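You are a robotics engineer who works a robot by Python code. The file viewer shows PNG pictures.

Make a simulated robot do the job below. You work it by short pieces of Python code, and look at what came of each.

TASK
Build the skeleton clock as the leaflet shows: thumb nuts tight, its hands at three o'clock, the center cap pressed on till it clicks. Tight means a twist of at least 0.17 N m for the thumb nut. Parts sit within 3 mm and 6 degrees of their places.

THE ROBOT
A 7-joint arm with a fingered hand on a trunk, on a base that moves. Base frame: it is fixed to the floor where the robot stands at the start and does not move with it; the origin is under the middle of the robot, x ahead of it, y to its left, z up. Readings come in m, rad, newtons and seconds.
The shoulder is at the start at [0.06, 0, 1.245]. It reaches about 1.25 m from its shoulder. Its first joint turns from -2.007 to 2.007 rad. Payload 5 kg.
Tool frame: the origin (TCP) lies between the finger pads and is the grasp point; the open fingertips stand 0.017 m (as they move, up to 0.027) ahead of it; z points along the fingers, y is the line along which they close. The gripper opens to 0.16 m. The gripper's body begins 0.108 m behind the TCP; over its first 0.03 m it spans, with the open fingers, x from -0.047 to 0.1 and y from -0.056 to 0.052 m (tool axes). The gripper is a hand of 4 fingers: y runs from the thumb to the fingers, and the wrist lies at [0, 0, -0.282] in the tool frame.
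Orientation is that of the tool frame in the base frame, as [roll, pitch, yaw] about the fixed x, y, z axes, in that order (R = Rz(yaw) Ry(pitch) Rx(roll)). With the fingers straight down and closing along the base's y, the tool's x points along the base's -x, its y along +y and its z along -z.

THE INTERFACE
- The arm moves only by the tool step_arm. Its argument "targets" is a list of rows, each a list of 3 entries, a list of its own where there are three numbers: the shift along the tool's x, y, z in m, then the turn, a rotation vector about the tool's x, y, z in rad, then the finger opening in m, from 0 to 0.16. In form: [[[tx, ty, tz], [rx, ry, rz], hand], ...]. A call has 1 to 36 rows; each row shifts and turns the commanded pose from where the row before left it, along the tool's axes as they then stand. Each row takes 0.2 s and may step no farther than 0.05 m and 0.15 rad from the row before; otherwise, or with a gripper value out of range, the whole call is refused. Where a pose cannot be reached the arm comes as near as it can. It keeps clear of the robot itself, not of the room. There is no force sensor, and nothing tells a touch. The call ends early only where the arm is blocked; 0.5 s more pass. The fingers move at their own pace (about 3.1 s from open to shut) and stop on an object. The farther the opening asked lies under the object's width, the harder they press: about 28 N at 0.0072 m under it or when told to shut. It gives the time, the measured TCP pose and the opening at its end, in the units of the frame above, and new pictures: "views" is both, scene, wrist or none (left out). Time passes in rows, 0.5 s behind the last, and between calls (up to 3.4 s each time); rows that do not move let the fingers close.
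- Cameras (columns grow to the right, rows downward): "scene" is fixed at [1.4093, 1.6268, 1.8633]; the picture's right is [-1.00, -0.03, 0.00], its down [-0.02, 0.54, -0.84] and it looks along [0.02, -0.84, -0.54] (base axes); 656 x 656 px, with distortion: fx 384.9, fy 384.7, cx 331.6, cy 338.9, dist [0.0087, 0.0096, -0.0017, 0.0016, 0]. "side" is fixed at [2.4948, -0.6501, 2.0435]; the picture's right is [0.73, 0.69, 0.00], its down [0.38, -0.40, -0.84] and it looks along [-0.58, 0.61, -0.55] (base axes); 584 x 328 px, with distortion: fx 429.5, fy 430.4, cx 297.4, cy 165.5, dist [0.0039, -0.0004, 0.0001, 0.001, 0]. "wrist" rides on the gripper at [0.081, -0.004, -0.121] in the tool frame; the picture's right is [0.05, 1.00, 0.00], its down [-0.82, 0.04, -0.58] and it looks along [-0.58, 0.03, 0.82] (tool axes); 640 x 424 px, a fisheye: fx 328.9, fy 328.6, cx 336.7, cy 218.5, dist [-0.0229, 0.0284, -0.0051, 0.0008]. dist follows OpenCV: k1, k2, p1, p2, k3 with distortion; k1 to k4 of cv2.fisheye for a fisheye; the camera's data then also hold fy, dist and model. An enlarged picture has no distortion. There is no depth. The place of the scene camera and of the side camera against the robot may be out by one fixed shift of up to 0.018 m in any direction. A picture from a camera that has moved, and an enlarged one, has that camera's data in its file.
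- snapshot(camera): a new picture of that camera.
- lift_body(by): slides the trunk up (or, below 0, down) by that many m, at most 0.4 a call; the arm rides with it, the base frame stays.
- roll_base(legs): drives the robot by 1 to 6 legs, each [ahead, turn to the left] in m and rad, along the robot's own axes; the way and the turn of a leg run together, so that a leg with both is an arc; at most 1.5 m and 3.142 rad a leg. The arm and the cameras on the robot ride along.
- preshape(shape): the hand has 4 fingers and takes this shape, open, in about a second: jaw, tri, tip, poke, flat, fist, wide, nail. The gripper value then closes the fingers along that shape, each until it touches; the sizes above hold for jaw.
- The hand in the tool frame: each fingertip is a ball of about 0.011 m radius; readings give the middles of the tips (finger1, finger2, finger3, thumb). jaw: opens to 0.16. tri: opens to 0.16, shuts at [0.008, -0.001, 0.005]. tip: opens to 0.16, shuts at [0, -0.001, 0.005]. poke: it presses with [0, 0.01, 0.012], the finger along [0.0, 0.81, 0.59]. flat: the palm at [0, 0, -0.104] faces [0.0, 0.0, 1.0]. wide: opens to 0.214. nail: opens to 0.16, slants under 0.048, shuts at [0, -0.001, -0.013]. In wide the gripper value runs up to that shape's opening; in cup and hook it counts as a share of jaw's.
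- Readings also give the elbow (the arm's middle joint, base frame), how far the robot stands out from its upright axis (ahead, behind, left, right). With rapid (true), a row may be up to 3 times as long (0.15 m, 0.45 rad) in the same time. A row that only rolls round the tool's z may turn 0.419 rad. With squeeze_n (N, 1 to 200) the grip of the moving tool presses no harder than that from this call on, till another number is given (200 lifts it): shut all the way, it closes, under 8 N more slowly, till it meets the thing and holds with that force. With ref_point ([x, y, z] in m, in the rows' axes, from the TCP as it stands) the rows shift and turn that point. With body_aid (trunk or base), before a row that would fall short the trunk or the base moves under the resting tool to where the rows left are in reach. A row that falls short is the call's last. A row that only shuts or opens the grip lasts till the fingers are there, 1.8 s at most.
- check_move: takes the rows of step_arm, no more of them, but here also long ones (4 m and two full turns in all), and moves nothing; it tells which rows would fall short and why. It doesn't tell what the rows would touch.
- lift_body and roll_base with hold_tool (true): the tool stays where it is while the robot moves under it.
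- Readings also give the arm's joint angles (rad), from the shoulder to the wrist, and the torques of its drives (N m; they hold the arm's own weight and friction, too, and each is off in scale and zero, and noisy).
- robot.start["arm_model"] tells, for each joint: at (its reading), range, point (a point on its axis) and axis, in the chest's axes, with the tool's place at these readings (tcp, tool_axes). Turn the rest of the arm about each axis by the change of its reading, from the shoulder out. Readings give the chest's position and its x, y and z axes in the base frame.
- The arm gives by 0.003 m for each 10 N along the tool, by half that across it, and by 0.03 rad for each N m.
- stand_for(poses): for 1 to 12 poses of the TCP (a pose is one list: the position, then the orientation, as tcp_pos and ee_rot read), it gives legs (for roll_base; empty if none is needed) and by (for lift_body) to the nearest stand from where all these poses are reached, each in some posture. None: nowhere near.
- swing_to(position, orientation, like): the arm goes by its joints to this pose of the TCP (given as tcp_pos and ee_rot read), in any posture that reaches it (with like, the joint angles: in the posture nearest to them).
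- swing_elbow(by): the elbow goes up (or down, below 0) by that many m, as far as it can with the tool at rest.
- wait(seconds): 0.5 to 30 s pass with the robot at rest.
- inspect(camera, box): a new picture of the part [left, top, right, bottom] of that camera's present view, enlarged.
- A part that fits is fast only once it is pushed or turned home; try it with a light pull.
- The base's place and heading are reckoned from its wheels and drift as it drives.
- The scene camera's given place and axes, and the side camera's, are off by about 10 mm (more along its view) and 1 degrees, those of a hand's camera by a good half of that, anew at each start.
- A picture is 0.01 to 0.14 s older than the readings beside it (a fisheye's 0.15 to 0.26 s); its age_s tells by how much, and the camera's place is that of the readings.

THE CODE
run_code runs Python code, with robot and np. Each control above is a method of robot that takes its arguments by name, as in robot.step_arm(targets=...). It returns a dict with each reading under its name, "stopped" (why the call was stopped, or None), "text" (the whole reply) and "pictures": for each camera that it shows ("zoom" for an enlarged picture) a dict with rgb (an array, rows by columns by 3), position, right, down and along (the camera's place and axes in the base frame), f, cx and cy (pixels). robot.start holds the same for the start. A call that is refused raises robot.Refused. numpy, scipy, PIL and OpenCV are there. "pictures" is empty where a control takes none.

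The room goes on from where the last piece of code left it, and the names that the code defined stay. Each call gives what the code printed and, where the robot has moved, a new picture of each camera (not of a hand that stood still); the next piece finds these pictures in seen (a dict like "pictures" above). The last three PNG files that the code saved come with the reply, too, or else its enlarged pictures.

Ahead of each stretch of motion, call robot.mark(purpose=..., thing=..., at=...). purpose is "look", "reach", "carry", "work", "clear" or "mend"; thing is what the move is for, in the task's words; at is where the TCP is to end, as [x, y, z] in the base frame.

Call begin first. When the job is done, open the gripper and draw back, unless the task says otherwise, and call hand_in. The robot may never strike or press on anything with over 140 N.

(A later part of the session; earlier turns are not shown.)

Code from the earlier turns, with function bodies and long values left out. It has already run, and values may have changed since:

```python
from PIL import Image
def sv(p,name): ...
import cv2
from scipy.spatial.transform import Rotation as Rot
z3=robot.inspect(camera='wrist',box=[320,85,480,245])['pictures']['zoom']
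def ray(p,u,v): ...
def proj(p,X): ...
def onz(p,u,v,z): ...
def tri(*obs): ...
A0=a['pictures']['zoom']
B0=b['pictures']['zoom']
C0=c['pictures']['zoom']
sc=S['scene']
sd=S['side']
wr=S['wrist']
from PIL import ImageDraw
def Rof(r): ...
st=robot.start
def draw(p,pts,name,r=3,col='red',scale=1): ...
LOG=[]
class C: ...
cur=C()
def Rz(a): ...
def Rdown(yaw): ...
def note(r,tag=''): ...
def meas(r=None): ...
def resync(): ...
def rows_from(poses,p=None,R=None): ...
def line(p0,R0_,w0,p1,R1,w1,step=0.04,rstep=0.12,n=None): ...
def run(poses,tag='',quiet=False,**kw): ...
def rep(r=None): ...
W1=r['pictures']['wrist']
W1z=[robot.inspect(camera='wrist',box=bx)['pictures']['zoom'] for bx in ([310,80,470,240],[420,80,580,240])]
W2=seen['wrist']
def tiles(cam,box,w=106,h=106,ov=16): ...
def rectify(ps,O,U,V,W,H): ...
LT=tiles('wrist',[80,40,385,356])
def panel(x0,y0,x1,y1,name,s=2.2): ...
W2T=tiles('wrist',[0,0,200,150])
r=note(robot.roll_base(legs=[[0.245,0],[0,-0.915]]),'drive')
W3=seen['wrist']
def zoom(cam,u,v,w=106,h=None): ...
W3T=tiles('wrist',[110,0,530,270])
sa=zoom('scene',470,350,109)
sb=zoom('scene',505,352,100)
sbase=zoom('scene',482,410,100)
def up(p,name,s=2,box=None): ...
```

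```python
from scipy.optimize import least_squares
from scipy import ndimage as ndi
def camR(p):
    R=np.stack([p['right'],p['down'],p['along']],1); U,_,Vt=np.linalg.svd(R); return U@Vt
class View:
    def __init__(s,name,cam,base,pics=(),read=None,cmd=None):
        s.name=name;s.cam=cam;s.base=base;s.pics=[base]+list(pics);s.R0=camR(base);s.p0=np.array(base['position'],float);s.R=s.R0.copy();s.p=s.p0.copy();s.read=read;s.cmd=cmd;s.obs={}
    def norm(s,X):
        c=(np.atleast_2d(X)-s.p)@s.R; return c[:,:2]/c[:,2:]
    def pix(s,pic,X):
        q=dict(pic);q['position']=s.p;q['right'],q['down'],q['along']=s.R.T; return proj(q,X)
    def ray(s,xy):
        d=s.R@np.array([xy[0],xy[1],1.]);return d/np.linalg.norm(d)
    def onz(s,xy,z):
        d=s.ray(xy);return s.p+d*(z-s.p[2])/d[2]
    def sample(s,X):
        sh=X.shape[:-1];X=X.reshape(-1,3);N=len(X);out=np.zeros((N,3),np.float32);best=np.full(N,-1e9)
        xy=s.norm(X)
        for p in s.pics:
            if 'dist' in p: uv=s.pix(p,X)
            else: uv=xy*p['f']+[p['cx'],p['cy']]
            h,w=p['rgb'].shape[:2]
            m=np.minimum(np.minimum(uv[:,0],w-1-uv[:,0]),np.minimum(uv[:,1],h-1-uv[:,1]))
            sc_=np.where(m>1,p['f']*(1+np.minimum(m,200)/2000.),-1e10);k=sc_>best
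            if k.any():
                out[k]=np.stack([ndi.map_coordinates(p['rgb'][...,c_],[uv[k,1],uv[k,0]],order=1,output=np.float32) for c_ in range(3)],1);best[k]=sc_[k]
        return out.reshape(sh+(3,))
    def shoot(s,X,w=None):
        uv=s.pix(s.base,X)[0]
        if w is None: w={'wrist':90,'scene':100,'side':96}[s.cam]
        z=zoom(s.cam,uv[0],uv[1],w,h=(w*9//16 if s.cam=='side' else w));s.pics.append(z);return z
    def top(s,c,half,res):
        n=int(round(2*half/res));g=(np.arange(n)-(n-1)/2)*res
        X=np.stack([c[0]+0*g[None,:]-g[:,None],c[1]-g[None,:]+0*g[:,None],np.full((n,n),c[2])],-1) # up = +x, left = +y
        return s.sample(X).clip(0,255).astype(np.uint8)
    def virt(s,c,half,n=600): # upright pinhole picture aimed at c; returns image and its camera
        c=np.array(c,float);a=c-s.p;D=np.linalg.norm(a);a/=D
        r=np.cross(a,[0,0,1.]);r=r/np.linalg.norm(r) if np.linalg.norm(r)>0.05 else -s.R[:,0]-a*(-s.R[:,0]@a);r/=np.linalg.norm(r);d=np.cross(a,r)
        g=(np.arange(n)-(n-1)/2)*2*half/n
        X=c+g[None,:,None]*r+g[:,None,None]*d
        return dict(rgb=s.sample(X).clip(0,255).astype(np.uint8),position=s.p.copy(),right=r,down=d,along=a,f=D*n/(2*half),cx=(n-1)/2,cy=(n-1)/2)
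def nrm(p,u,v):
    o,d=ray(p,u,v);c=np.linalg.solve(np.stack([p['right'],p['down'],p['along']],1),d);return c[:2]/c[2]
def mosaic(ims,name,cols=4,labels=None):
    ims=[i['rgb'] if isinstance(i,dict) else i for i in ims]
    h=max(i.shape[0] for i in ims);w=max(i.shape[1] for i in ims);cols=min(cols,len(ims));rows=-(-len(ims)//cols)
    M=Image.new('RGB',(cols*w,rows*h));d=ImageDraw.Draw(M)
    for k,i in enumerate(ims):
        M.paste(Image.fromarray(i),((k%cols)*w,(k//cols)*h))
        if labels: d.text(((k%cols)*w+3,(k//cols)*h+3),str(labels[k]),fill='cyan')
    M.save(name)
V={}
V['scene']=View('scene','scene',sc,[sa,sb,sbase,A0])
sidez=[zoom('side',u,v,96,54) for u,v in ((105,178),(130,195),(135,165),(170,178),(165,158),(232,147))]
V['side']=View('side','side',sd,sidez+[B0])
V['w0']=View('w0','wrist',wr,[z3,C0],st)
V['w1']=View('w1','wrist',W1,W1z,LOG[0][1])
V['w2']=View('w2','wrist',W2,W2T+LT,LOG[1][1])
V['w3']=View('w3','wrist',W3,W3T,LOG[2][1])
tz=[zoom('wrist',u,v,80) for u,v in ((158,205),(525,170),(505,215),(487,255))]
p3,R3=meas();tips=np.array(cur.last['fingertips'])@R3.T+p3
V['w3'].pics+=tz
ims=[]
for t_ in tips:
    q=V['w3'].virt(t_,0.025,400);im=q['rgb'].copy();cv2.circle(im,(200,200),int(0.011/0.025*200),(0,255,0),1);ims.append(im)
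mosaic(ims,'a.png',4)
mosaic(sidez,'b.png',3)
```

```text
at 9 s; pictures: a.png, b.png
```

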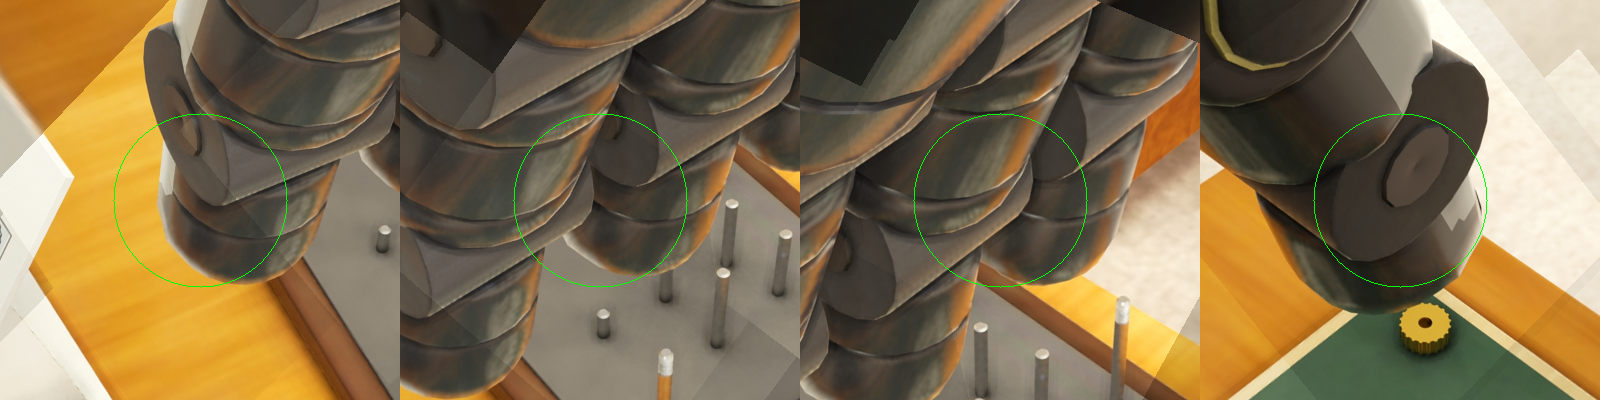

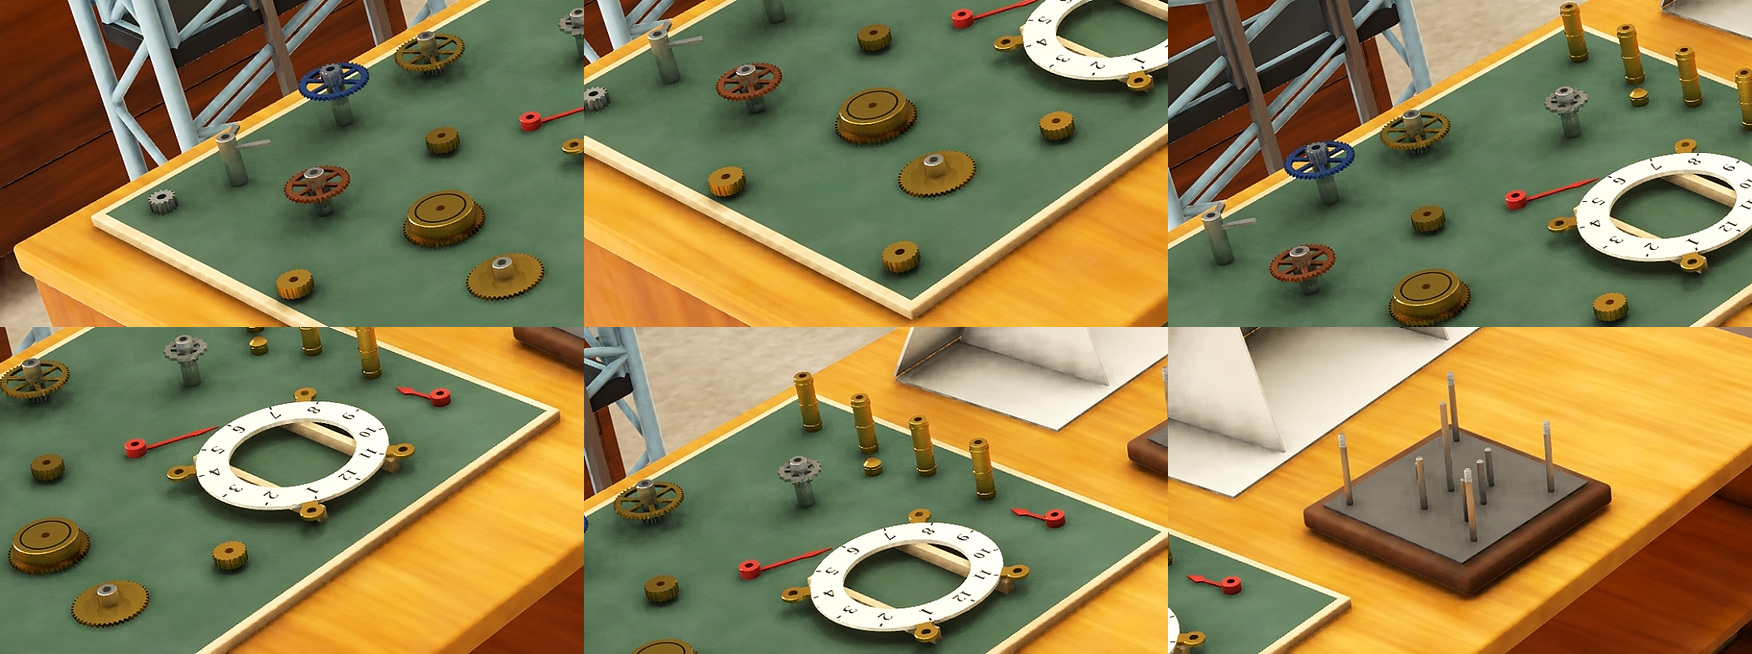

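```python
def ob(v,pic,d,s=1,sig=1.5):
    for k,(u,w) in d.items(): V[v].obs[k]=(nrm(pic,(u+0.5)/s-0.5,(w+0.5)/s-0.5),sig/pic['f'])
ob('scene',sa,dict(nA=(125,392),nB=(516,346),nC=(342,604),nD=(859,565),hourw=(348,480),barrel=(583,482),copper=(764,373),pinion=(920,334),anchor=(956,331),blue=(1090,436),center=(1205,592),escape=(1109,720),minh=(850,662),hourh=(695,1002),p1=(934,876),p2=(1124,856),L1=(370,699),L4=(667,642),L8=(842,850),L11=(484,854)),2,0.7)
ob('scene',sb,dict(p3=(920,833),p4=(1122,813),cap=(759,903)),2,0.7)
ob('scene',sbase,dict(P1=(386,413),P4=(791,343),P8=(1022,666),P11=(529,654),Pc=(721,464),Pb=(631,482),Pa=(486,534),Pe=(557,598),Pk=(647,677),Pr=(794,650),K1=(255,534),K4=(783,494),K8=(1052,891),K11=(474,938)),2,1)
ob('side',sidez[0],dict(pinion=(162,197),anchor=(229,139),blue=(331,69),center=(426,37),copper=(314,173),nD=(441,134),barrel=(441,208),nB=(293,278),hourw=(501,261),minh=(529,117)),1,1)
ob('side',sidez[1],dict(nA=(315,250),nC=(472,119),L1=(555,78),L4=(424,43)),1,1)
ob('side',sidez[4],dict(p4=(219,49),p3=(275,71),p2=(335,93),p1=(395,116),escape=(214,134),hourh=(471,187),L8=(335,187),L11=(434,244),cap=(288,134)),1,1)
ob('side',sidez[5],dict(P4=(174,109),P8=(282,47),P11=(378,96),P1=(299,144),Pc=(275,77),Pb=(251,132),Pe=(312,134),Pk=(320,123),K4=(153,173),K1=(296,233),K11=(419,156)),1,1.5)
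ob('w3',W3,dict(copper=(179,43),nD=(249,42),barrel=(208,91),nB=(150,83),hourw=(202,142),nC=(248,162),nA=(167,172),minh=(286,63),escape=(351,39),hourh=(391,158),L4=(276,104),L8=(359,108),L1=(286,173),L11=(341,176),p3=(416,36),p2=(410,80),p1=(403,124)),1,0.7)
ob('w0',z3,dict(pinion=(92,133),anchor=(259,206),blue=(580,176),copper=(289,430),nD=(555,387),nB=(101,556),barrel=(369,580)),1,1)
ob('w0',C0,dict(center=(315,242),p4=(533,223),p3=(492,297),p2=(457,356),hourw=(136,447),nC=(193,461),nA=(79,482)),1,1)
ob('w1',W1z[0],dict(pinion=(123,64),anchor=(257,118),blue=(511,91),copper=(286,313),nD=(508,283),nB=(133,435),barrel=(359,456),hourw=(320,597),nC=(468,632),minh=(624,331),L4=(581,463)),1,1)
ob('w1',W1z[1],dict(center=(239,154),escape=(366,300),p4=(608,118),p3=(554,254),p2=(510,368)),1,1)
ob('w2',W2T[3],dict(blue=(168,24),center=(334,221),barrel=(80,197),nD=(219,222),hourw=(27,258),nC=(143,391),minh=(284,335),escape=(376,406),p4=(498,437),p3=(461,480),p2=(427,519),p1=(395,554),hourh=(392,581),L4=(233,367),L1=(214,467),L8=(367,496),L11=(308,545)),1,1)
# nominal camera mount in the tool frame
def mount(v):
    p,R=meas(v.read); return R.T@(v.p0-p),R.T@v.R0
for k in ('w0','w1','w2','w3'): print(mount(V[k])[0],Rot.from_matrix(mount(V[k])[1]).as_rotvec())
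```

```text
[ 0.0815 -0.0049 -0.1223] [-0.4936 -0.4665  1.4669]
[ 0.0814 -0.006  -0.1208] [-0.4917 -0.4666  1.4665]
[ 0.0817 -0.0047 -0.121 ] [-0.4903 -0.4649  1.4632]
[ 0.0808 -0.004  -0.1207] [-0.4908 -0.4661  1.4687]
at 9 s; pictures: none, as the robot has not moved
```

```python
from scipy.sparse import lil_matrix
def rv(R): return Rot.from_matrix(R).as_rotvec()
def ex(r): return Rot.from_rotvec(r).as_matrix()
PT={}; HE=C(); 
def upd_nom():
    ms=[mount(v) for v in V.values() if v.cam=='wrist']
    HE.p0=np.mean([m[0] for m in ms],0);HE.R0=Rot.from_matrix([m[1] for m in ms]).mean().as_matrix()
upd_nom();HE.p=HE.p0.copy();HE.R=HE.R0.copy()
def tool_prior(v):
    p1,R1=meas(v.read);R2=v.R0@HE.R0.T;p2=v.p0-R2@HE.p0
    return (p1+p2)/2,R1@ex(rv(R1.T@R2)/2)
def triobs(name):
    A=np.zeros((3,3));b=np.zeros(3);n=0
    for v in V.values():
        if name in v.obs:
            d=v.ray(v.obs[name][0]);M=np.eye(3)-np.outer(d,d);A+=M;b+=M@v.p;n+=1
    return np.linalg.solve(A,b) if n>1 else None
EXTRA=[]   # functions (P,HEp,HER,views) -> residual arrays
PRE={'w0':0,'w1':0,'w2':1}
def BA(verbose=True):
    upd_nom()
    names=sorted({k for v in V.values() for k in v.obs})
    for k in names:
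        if k not in PT:
            X=triobs(k)
            if X is not None: PT[k]=X
    names=[k for k in names if k in PT]; vs=list(V.values()); ix={k:i for i,k in enumerate(names)}
    pri={v.name:tool_prior(v) for v in vs if v.cam=='wrist'}
    x0=[HE.p-HE.p0,rv(HE.R0.T@HE.R),np.zeros(6)]
    for v in vs:
        if v.cam=='wrist':
            Rt=v.R@HE.R.T;pt=v.p-Rt@HE.p
            if not hasattr(v,'tp'): pt,Rt=pri[v.name]
            x0+=[pt-pri[v.name][0],rv(Rt@pri[v.name][1].T)]
        else: x0+=[v.p-v.p0,rv(v.R@v.R0.T)]
    x0=np.concatenate(x0+[PT[k] for k in names]); nv=12+6*len(vs)
    OB=[]
    for v in vs:
        ks=[k for k in v.obs if k in ix]
        OB.append((ks,np.array([ix[k] for k in ks],int),np.array([v.obs[k][0] for k in ks]).reshape(-1,2),np.array([v.obs[k][1] for k in ks])))
    def unpack(x):
        HE.p=HE.p0+x[:3];HE.R=HE.R0@ex(x[3:6])
        for i,v in enumerate(vs):
            d=x[12+6*i:18+6*i]
            if v.cam=='wrist':
                v.tp=pri[v.name][0]+d[:3];v.tR=ex(d[3:])@pri[v.name][1];v.p=v.tp+v.tR@HE.p;v.R=v.tR@HE.R
            else: v.p=v.p0+d[:3];v.R=ex(d[3:])@v.R0
        P=x[nv:].reshape(-1,3)
        for k,i in ix.items(): PT[k]=P[i].copy()
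        return P
    def res(x):
        P=unpack(x);out=[x[:3]/0.005,x[3:6]/0.008,x[6:12]/0.008]
        for i,v in enumerate(vs):
            d=x[12+6*i:18+6*i].copy()
            if v.cam=='wrist':
                if v.name in PRE:
                    o=x[6+3*PRE[v.name]:9+3*PRE[v.name]]; q=pri[v.name][0]
                    d-=np.array([o[0]-o[2]*q[1],o[1]+o[2]*q[0],0,0,0,o[2]])
                out+=[d[:3]/0.0008,d[3:]/0.002]
            else: out+=[d[:3]/0.015,d[3:]/0.017]
            ks,ii,xy,sg=OB[i]
            if len(ks):
                e=((v.norm(P[ii])-xy)/sg[:,None]);n=np.linalg.norm(e,axis=1,keepdims=True)+1e-9
                out.append((e*np.sqrt(8*(np.sqrt(1+n**2/4)-1))/n).ravel())
        for f in EXTRA: out.append(np.atleast_1d(f()).ravel())
        return np.concatenate(out)
    s=least_squares(res,x0,x_scale=1e-3,method='trf',max_nfev=25);unpack(s.x)
    cov=np.linalg.pinv(s.jac.T@s.jac);sd_=np.sqrt(np.diag(cov));BA.sd={k:sd_[nv+3*i:nv+3*i+3] for k,i in ix.items()}
    if verbose:
        print('cost',round(s.cost,1),'n',len(s.fun)-len(s.x),'HE dp mm',np.round(s.x[:3]*1e3,2),'+-',np.round(sd_[:3]*1e3,2),'dr mrad',np.round(s.x[3:6]*1e3,1),'+-',np.round(sd_[3:6]*1e3,1),'odo',np.round(s.x[6:12]*1e3,1))
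        for i,v in enumerate(vs):
            ks,ii,xy,sg=OB[i]
            if not ks: continue
            e=np.linalg.norm((v.norm(np.array([PT[k] for k in ks]))-xy)/sg[:,None],axis=1)
            print(v.name,len(ks),'rms',round(float(np.sqrt((e**2).mean())),2),'d',np.round(s.x[12+6*i:18+6*i]*1e3,1),[(k,round(float(q),1)) for k,q in zip(ks,e) if q>3.5])
def same(keys,sig=0.0001):
    def f():
        z=np.array([PT[k][2] for k in keys if k in PT]);return (z-z.mean())/sig
    return f
EXTRA=[same(['nA','nB','nC','nD']),same(['p1','p2','p3','p4']),same(['L1','L4','L8','L11']),same(['P1','P4','P8','P11']),same(['K1','K4','K8','K11'])]
BA()
for k in PT: print(k,PT[k],np.round(BA.sd[k]*1e3,1))
```

```text
cost 57.8 n 181 HE dp mm [ 1.49 -0.6  -2.08] +- [4.17 4.09 4.58] dr mrad [ 0.2  5.6 -4.7] +- [2.5 3.1 3.9] odo [-3.   0.9  9.4  4.9 -0.7  2.4]
scene 34 rms 0.66 d [  0.9  -0.2  -5.3 -12.2  -8.8   6. ] []
side 34 rms 1.13 d [  2.   -6.8 -13.5   4.1  -0.3 -12.9] []
w0 14 rms 0.68 d [-1.3  7.  -0.2  0.9  0.   9.7] []
w1 16 rms 0.51 d [-1.8  6.6  0.7 -0.3 -0.1  9.7] []
w2 17 rms 1.02 d [ 3.7  0.3  0.2  0.3 -1.5  2.8] []
w3 17 rms 1.61 d [-0.   0.  -0.7  0.4  1.1 -0.5] [('barrel', 4.2), ('escape', 3.7)]
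K1 [0.9991 0.4813 0.8634] [4.6 4.6 5.5]
K11 [0.9773 0.6415 0.8633] [4.8 4.9 5.5]
K4 [0.8388 0.4587 0.8634] [4.5 4.5 5.5]
L1 [0.9479 0.1625 0.8632] [4.4 4.3 5.4]
L11 [0.9288 0.2603 0.8632] [4.3 4.3 5.4]
L4 [0.8263 0.1206 0.8632] [4.3 4.3 5.4]
L8 [0.7998 0.254  0.8632] [4.3 4.2 5.4]
P1 [0.9793 0.5081 0.9323] [4.6 4.6 5.3]
P11 [0.9661 0.6068 0.9323] [4.7 4.8 5.3]
P4 [0.856  0.4739 0.9323] [4.5 4.5 5.3]
P8 [0.8376 0.6079 0.9323] [4.7 4.7 5.3]
Pb [0.9087 0.5131 0.9129] [4.5 4.6 5.4]
Pc [0.9019 0.5488 0.9499] [4.6 4.7 5.3]
Pe [0.9393 0.5543 0.9057] [4.6 4.7 5.4]
Pk [0.9205 0.5785 0.8993] [4.7 4.7 5.5]
anchor [ 0.6598 -0.0757  0.8899] [4.4 4.5 5.4]
barrel [0.829  0.0047 0.8637] [4.3 4.3 5.4]
blue [0.6403 0.0218 0.8994] [4.3 4.3 5.3]
cap [0.6933 0.2771 0.8593] [4.3 4.3 5.5]
center [0.6235 0.1103 0.8822] [4.3 4.3 5.4]
copper [ 0.7455 -0.0493  0.8848] [4.4 4.4 5.4]
escape [0.6954 0.2102 0.8905] [4.3 4.2 5.4]
hourh [0.873  0.336  0.8565] [4.3 4.3 5.5]
hourw [0.9221 0.0015 0.862 ] [4.4 4.4 5.4]
minh [0.7557 0.1222 0.8564] [4.3 4.2 5.5]
nA [ 0.9999 -0.0706  0.8602] [4.6 4.6 5.4]
nB [ 0.8268 -0.1122  0.8602] [4.5 4.5 5.4]
nC [0.9432 0.0915 0.8602] [4.4 4.3 5.4]
nD [0.7335 0.0577 0.8602] [4.3 4.3 5.4]
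p1 [0.7961 0.3212 0.9008] [4.3 4.3 5.3]
p2 [0.7269 0.3084 0.9008] [4.3 4.2 5.3]
p3 [0.659  0.295  0.9008] [4.3 4.2 5.3]
p4 [0.5906 0.2821 0.9008] [4.3 4.3 5.3]
pinion [ 0.6496 -0.1309  0.8573] [4.5 4.6 5.5]
at 9 s; pictures: none, as the robot has not moved
```

```python
def ruler(v,key,half=0.035,n=440,rs=(),zs=None):
    c=PT[key].copy();c0=c.copy();c0[2]=(c[2]+0.8485)/2
    q=V[v].virt(c0,half,n);im=q['rgb'].copy()
    for dz in np.arange(0,0.061,0.005):
        if c[2]-dz<0.84: break
        u=proj(q,c-[0,0,dz])[0];cv2.circle(im,(int(round(u[0])),int(round(u[1]))),1,(255,0,255),-1)
    return im
ks=['barrel','center','copper','escape','anchor','blue','pinion','hourw','p1','nD','hourh','cap']
for k in ks:
    V['scene'].shoot(PT[k]);V['side'].shoot(PT[k])
mosaic([ruler('side',k) for k in ks],'a.png',4,ks)
def grid(im,res,step=0.005):
    im=im.copy();n=im.shape[0];c=(n-1)/2
    for i in range(-20,21):
        u=int(round(c+i*step/res))
        if 0<=u<n: cv2.line(im,(u,int(c)-3),(u,int(c)+3),(255,0,255),1);cv2.line(im,(int(c)-3,u),(int(c)+3,u),(255,0,255),1)
    return im
vv=dict(barrel='w3',center='w1',copper='w0',escape='w3',anchor='w0',blue='w0',pinion='w0',hourw='w3',p1='w3',nD='w0',hourh='w3',cap='w3')
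mosaic([grid(V[vv[k]].top(PT[k],0.033,0.00015),0.00015) for k in ks],'b.png',4,ks)
```

```text
at 9 s; pictures: a.png, b.png
```

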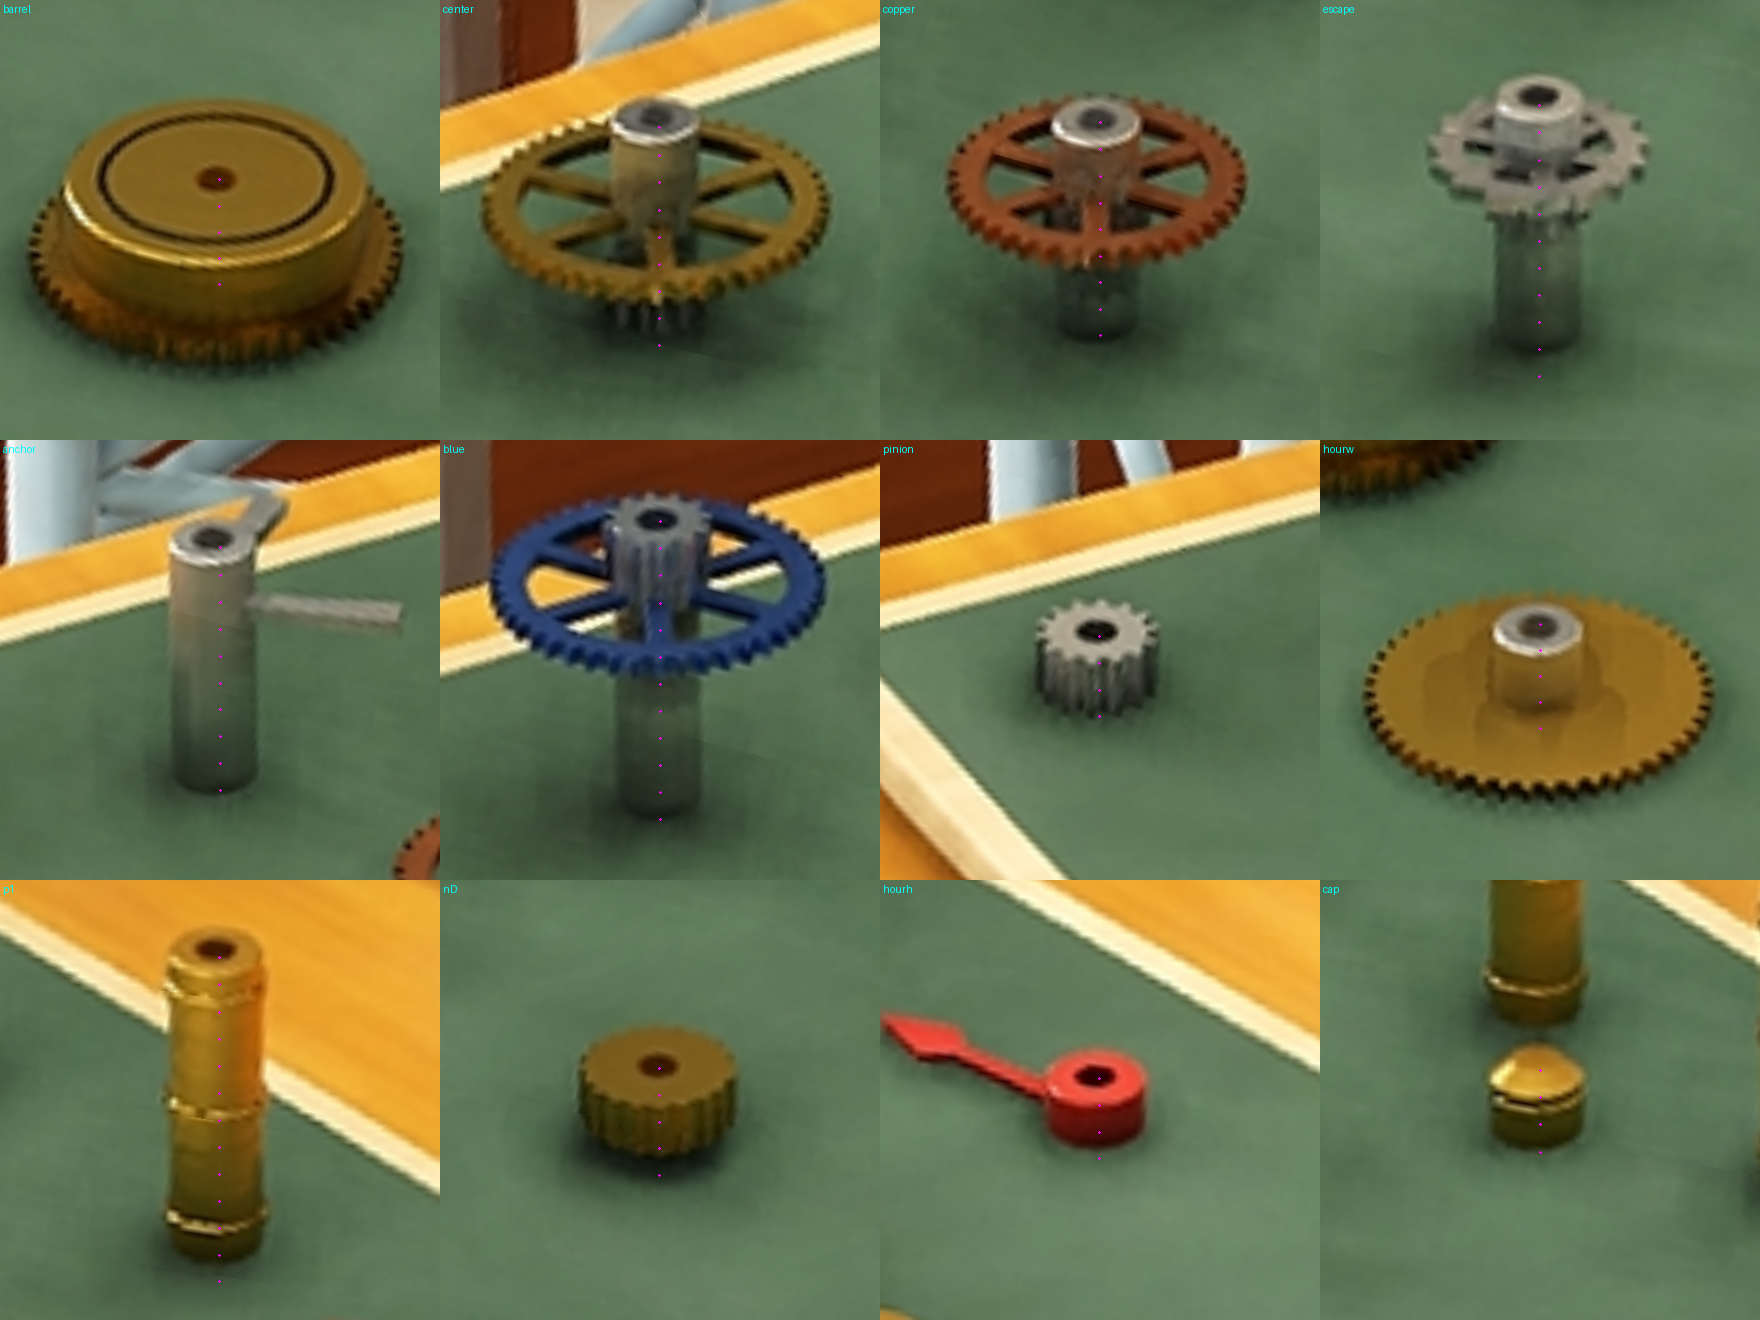

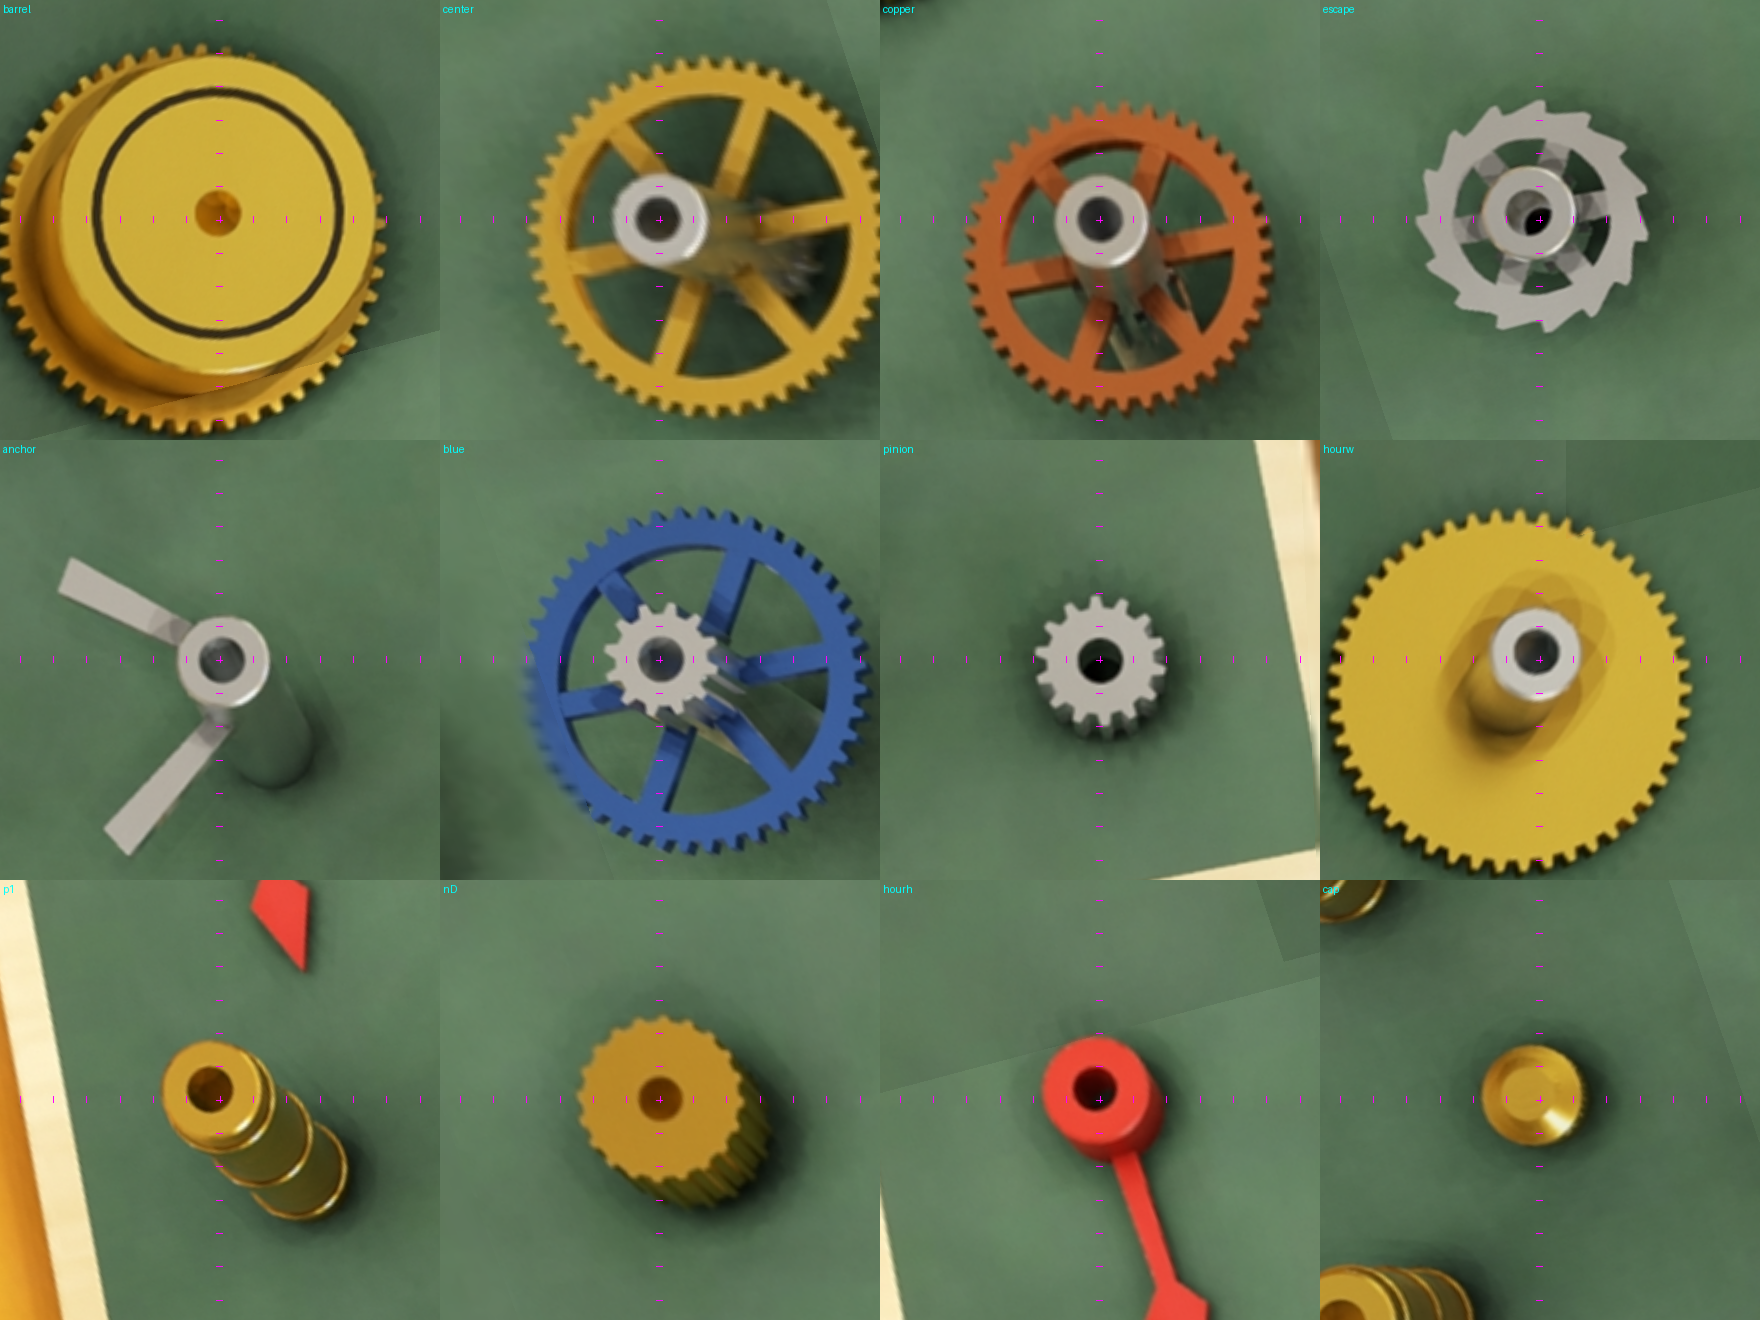

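```python
def circfit(v,c,r0,search=0.002,dr=0.0006,pol=1,arcs=None,fixr=False,ax=None,sm=None):
    """circle of about radius r0 round c in the plane normal to ax; pol=+1: brighter outside, -1: brighter inside, 0: any colour step"""
    c=np.array(c,float);ax=np.array([0,0,1.]) if ax is None else ax
    e1=np.cross([0,1.,0],ax);e1/=np.linalg.norm(e1);e2=np.cross(ax,e1)
    D=np.linalg.norm(c-v.p); px=D/max(p['f'] for p in v.pics); res=max(px*0.6,0.00005)
    half=r0+search+dr+6*res+0.0005;n=int(2*half/res)|1;g=(np.arange(n)-(n-1)/2)*res
    I=v.sample(c+g[:,None,None]*e1+g[None,:,None]*e2)
    s_=sm or 1.3
    Gx=np.stack([ndi.gaussian_filter(I[...,k],s_,order=(1,0)) for k in range(3)],-1);Gy=np.stack([ndi.gaussian_filter(I[...,k],s_,order=(0,1)) for k in range(3)],-1)
    th=np.linspace(0,2*np.pi,90,endpoint=False)
    if arcs is not None: th=th[arcs(th)]
    cs,sn=np.cos(th),np.sin(th)
    def grad(x,y,cs,sn):
        co=[x/res+(n-1)/2,y/res+(n-1)/2]
        gr=np.stack([ndi.map_coordinates(Gx[...,k],co,order=1)*cs+ndi.map_coordinates(Gy[...,k],co,order=1)*sn for k in range(3)],-1)
        return np.linalg.norm(gr,axis=-1) if pol==0 else pol*gr.mean(-1)
    o=np.arange(-search,search+1e-9,max(res*1.2,search/18)) if search>0 else np.zeros(1);best=(-1e9,0,0,r0)
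    for r in (np.arange(r0-dr*0.7,r0+dr*0.7+1e-9,max(res*1.5,dr/4)) if not fixr else [r0]):
        G=grad(o[:,None,None]+r*cs+0*o[None,:,None],o[None,:,None]+r*sn+0*o[:,None,None],cs,sn)
        sc_=(np.sign(G)*np.sqrt(np.abs(G))).mean(-1);i,j=np.unravel_index(sc_.argmax(),sc_.shape)
        if sc_[i,j]>best[0]: best=(sc_[i,j],o[i],o[j],r)
    _,x,y,r=best
    for w in (max(4*res,0.0003),max(3*res,0.00025)):
        t=np.linspace(-w,w,41);G=grad(x+(r+t[None])*cs[:,None],y+(r+t[None])*sn[:,None],cs[:,None],sn[:,None])
        k=G.argmax(1);gm=G.max(1);ok=(k>0)&(k<40)&(gm>0.25*np.median(gm))&(gm>0.3)
        if ok.sum()<8: return None
        X=x+(r+t[k])*cs;Y=y+(r+t[k])*sn
        s=least_squares(lambda q:(np.hypot(X[ok]-q[0],Y[ok]-q[1])-(r0 if fixr else q[2]))/res,[x,y,r],loss='soft_l1',f_scale=0.6,x_scale=1e-4)
        x,y,r=s.x
    return dict(c=c+x*e1+y*e2,r=r0 if fixr else r,frac=ok.mean(),rms=float(np.median(np.abs(s.fun))*res*1.5),g=float(np.median(gm)),px=px,pts=c+X[ok,None]*e1+Y[ok,None]*e2)
HOLES=['nA','nB','nC','nD','hourw','barrel','copper','pinion','anchor','blue','center','escape','minh','hourh','p1','p2','p3','p4','L1','L4','L8','L11']
RAD={}
def fullres(v,X):
    xy=v.norm(X)[0];best=0
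    for p in v.pics:
        if 'dist' in p: continue
        u=xy*p['f']+[p['cx'],p['cy']];h,w=p['rgb'].shape[:2]
        if 25<u[0]<w-25 and 25<u[1]<h-25: best=max(best,p['f'])
    return best
def autoholes(vn,keys=HOLES,search=0.002,show=None,sig=0.35):
    v=V[vn];ims=[];lab=[]
    for k in keys:
        f=fullres(v,PT[k])
        if f==0 or ((PT[k]-v.p)@v.R[:,2])<0.02: v.obs.pop(k,None);continue
        q=circfit(v,PT[k],0.0034,search=search,dr=0.0004)
        good=q is not None and q['frac']>0.75 and q['rms']<0.6*q['px']+0.00003 and q['g']>1.0 and 0.003<q['r']<0.0038
        if good: v.obs[k]=(v.norm(q['c'])[0],np.hypot(sig/f,0.00003/np.linalg.norm(PT[k]-v.p)));RAD[vn,k]=q['r']
        else: v.obs.pop(k,None)
        if show:
            im=v.top(q['c'] if q else PT[k],0.009,0.0001).copy();cv2.circle(im,(1432,1432),int(16*(q['r'] if q else 0.0034)/0.0001),(0,255,0) if good else (255,0,0),1,cv2.LINE_AA,4);ims.append(im);lab.append(k+(' %.2f'%(q['r']*1e3) if q else ''))
    if show: mosaic(ims,show,8,lab)
for k in HOLES:
    if fullres(V['side'],PT[k])<2000: V['side'].shoot(PT[k])
for vn in V: autoholes(vn,search=0.003,show={'scene':'a.png','side':'b.png','w3':'c.png'}.get(vn))
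BA()
```

```text
cost 20.1 n 175 HE dp mm [ 2.03 -1.28 -0.87] +- [4.08 4.06 4.55] dr mrad [-2.6  6.7 -6.2] +- [1.3 2.8 3.7] odo [-2.5  4.3  6.2  3.9  1.3  0.7]
scene 32 rms 0.37 d [  9.6   1.5  -2.  -10.4  -6.8   4. ] []
side 33 rms 0.75 d [  1.7  -1.9  -5.7   0.9  -3.5 -12.8] []
w0 12 rms 0.39 d [-0.9  8.4  0.1  1.5 -0.6  6.4] []
w1 17 rms 0.25 d [-2.2  7.9  1.  -0.  -1.5  6.3] []
w2 17 rms 0.23 d [ 3.6  1.6  0.4 -1.8 -1.7  0.8] []
w3 18 rms 0.3 d [-0.  -0.1 -1.4  0.7  1.3  0.2] []
at 9 s; pictures: a.png, b.png, c.png
```

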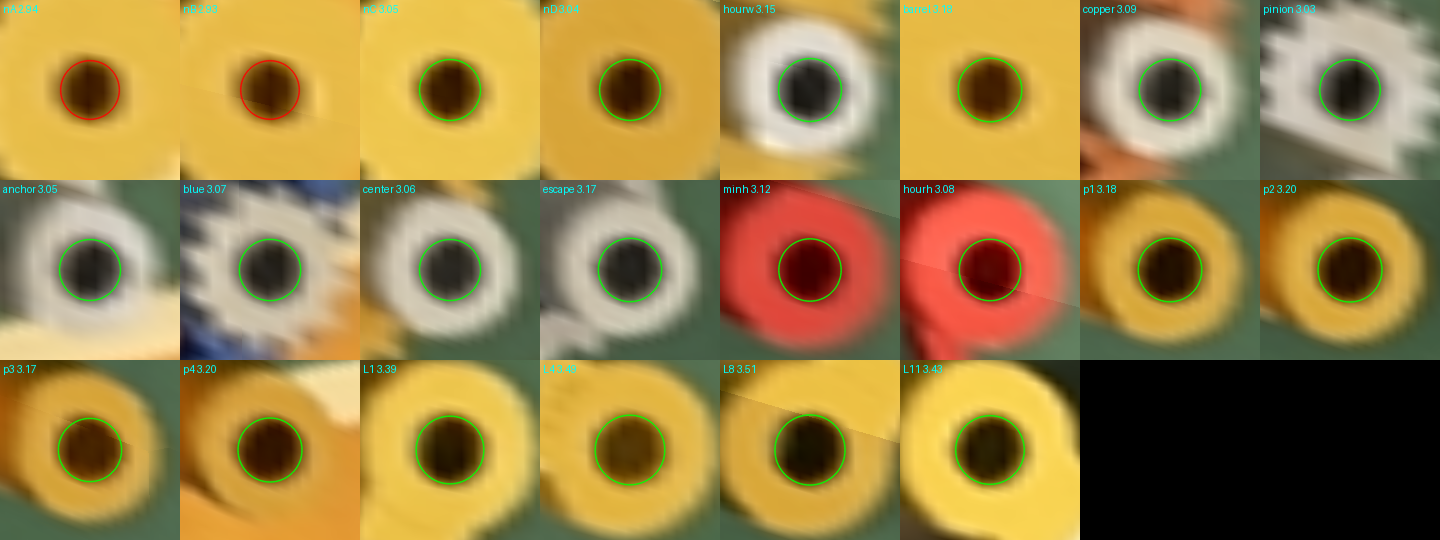

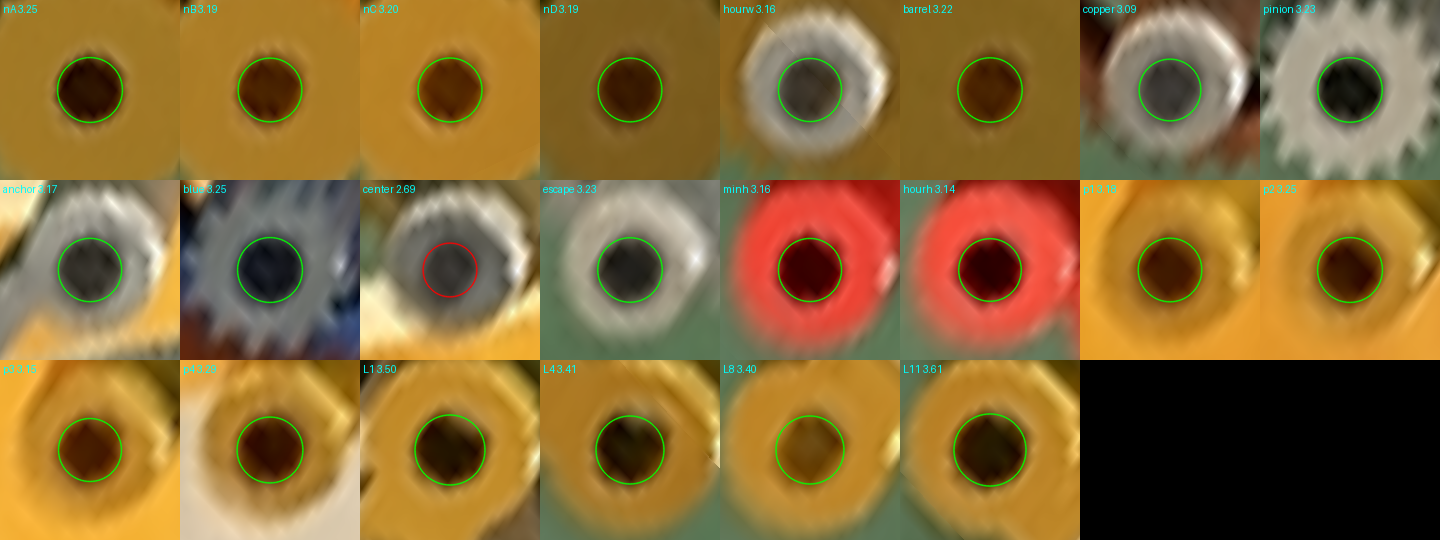

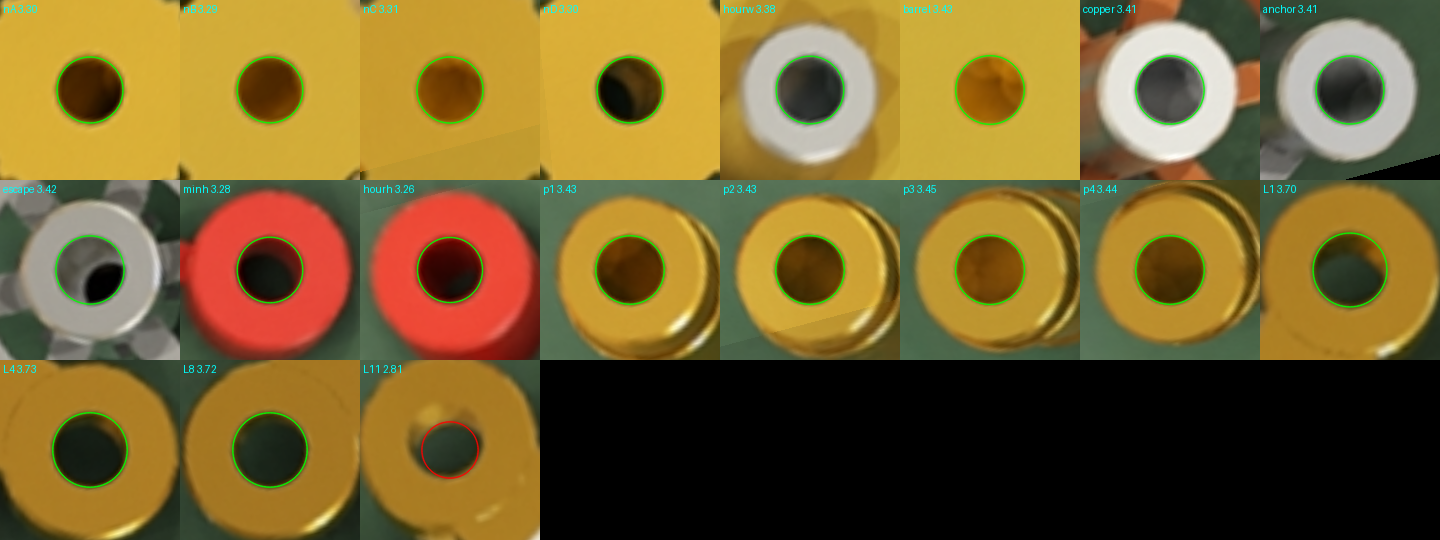

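```python
robot.mark(purpose='reach',thing='barrel',at=[0.83,0.005,0.865])
r=note(robot.preshape(shape='nail'),'preshape');print(r['text'])
def handpics(name='a.png',half=0.12,off=0.07,n=620):
    p,R=meas();ims=[]
    for cam in ('scene','side'):
        v0=V[cam];v=View('t',cam,v0.base);v.p=v0.p;v.R=v0.R;c=p-R[:,2]*off
        v.shoot(c);ims.append(v.virt(c,half,n))
    mosaic(ims,name,2);return ims
_=handpics(half=0.16)
```

```text
time_s: 10.3
tcp_pos: [0.7459, 0.2005, 1.2597]
ee_rot: [-3.141, 0.003, -2.938]
width: 0.16
shape: nail
fingertips: [[0.03, 0.1215, -0.0104], [0.0002, 0.0892, 0.0066], [-0.0299, 0.1214, -0.0111], [0.0002, -0.0922, 0.004]]
joint angles: [0.641, 0.274, 0.459, 1.822, -0.136, 1.082, -1.703]
joint torques: [-0.42, -25.94, 0.75, -14.15, 0.13, 0.25, 0.1]
elbow: [0.3285, 0.1782, 1.7147]
trunk travel left (down, up): [-0.6, 0.39]
robot x, y, heading: [0.1085, 0.2212, 0.2]
stands out: [0.675, 0.312, 0.35, 0.35]
chest position: [0.0993, 0.2218, 1.2454]
chest axes: [[0.9795, 0.2011, 0.007], [-0.2012, 0.9796, 0.0], [-0.0069, -0.0014, 1.0]]
at 10 s; pictures: scene, wrist, side, a.png
```

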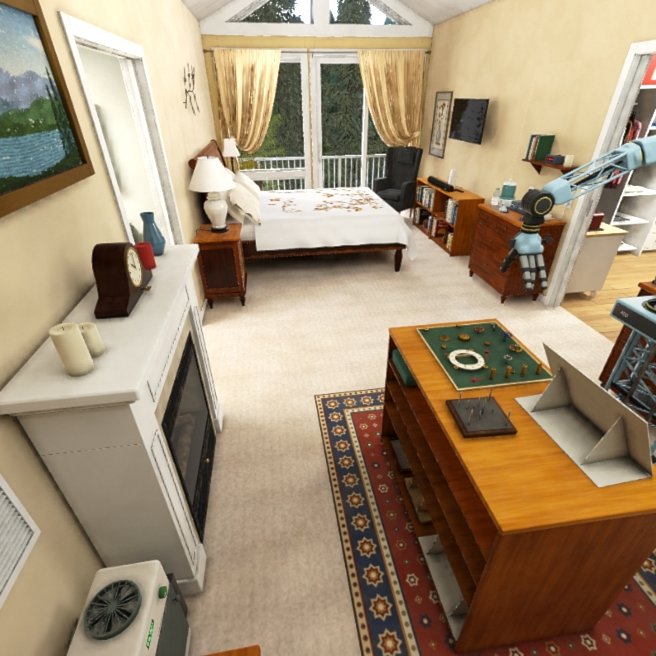

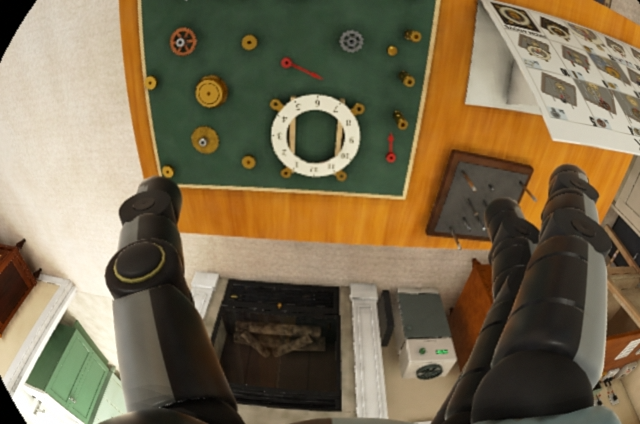

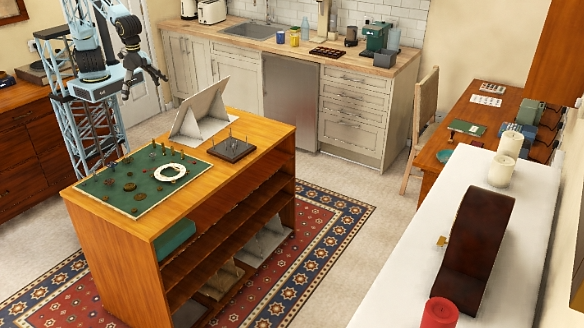

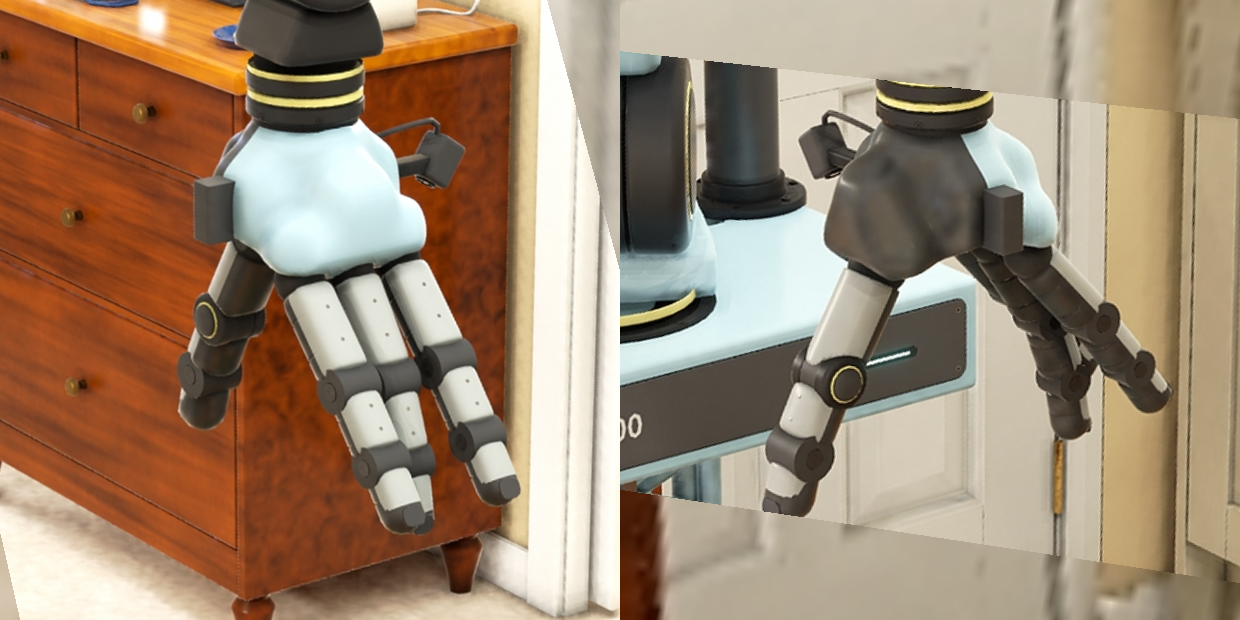

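```python
hs,hd=_
p,R=meas()
def T(u1,u2):
    X,e=tri((hs,*u1),(hd,u2[0]-620,u2[1]));return np.round(R.T@(X-p)*1e3,1),e
print('f3 PIP',T((328,393),(1103,322)),'DIP',T((364,466),(1144,368)),'tip',T((400,510),(1151,393)))
print('th PIP',T((207,320),(847,383)),'DIP',T((189,376),(820,462)))
print('f3 base',T((300,283),(1022,250)),'th base',T((252,250),(872,273)))
print('cam',T((440,155),(825,150)),'block',T((205,212),(1003,220)))
V['w3'].pics+=[zoom('wrist',u,v,90) for u,v in ((470,185),(490,185))]
up(V['w3'].pics[-2],'a.png',2)
for k in PT: print(k,PT[k],end='; ')
```

```text
f3 PIP (array([-46.8,  78.1, -58.2]), [0.001, 0.001]) DIP (array([-46.7, 106.4, -27.3]), [0.0003, 0.0003]) tip (array([-35.7, 121.1,  -6.4]), [0.0003, 0.0003])
th PIP (array([-18. , -66.4, -50.1]), [0.0003, 0.0003]) DIP (array([-18. , -84.2, -12.5]), [0.0007, 0.0007])
f3 base (array([ -32.2,   35.8, -101.8]), [0.0018, 0.0018]) th base (array([ -6.1, -40.1, -96.7]), [0.0035, 0.0035])
cam (array([  87.1,   -2.6, -136.3]), [0.0013, 0.0013]) block (array([ -63.4,   -2. , -134.7]), [0.0013, 0.0013])
K1 [1.0023 0.4821 0.8625]; K11 [0.9806 0.6425 0.8625]; K4 [0.8413 0.4595 0.8625]; L1 [0.9502 0.1632 0.8625]; L11 [0.9315 0.2613 0.8625]; L4 [0.8282 0.1216 0.8625]; L8 [0.8026 0.2549 0.8625]; P1 [0.9826 0.5088 0.9316]; P11 [0.9695 0.6075 0.9316]; P4 [0.8588 0.4746 0.9316]; P8 [0.8404 0.6087 0.9316]; Pb [0.9117 0.5139 0.9122]; Pc [0.905  0.5495 0.9493]; Pe [0.9424 0.555  0.9049]; Pk [0.9235 0.5792 0.8984]; anchor [ 0.6606 -0.0752  0.8903]; barrel [0.831  0.0055 0.8634]; blue [0.6419 0.0229 0.8983]; cap [0.6953 0.2781 0.8586]; center [0.6249 0.1111 0.8823]; copper [ 0.747  -0.0484  0.8844]; escape [0.6972 0.2114 0.8904]; hourh [0.8752 0.3368 0.8555]; hourw [0.9243 0.0025 0.8614]; minh [0.7575 0.1233 0.8556]; nA [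 1.0022 -0.0695  0.8595]; nB [ 0.8284 -0.1117  0.8595]; nC [0.9459 0.0924 0.8595]; nD [0.7353 0.0588 0.8595]; p1 [0.7979 0.3222 0.9005]; p2 [0.7293 0.3091 0.9005]; p3 [0.6607 0.2959 0.9005]; p4 [0.592  0.2828 0.9005]; pinion [ 0.6507 -0.1299  0.8569];
at 10 s; pictures: a.png
```

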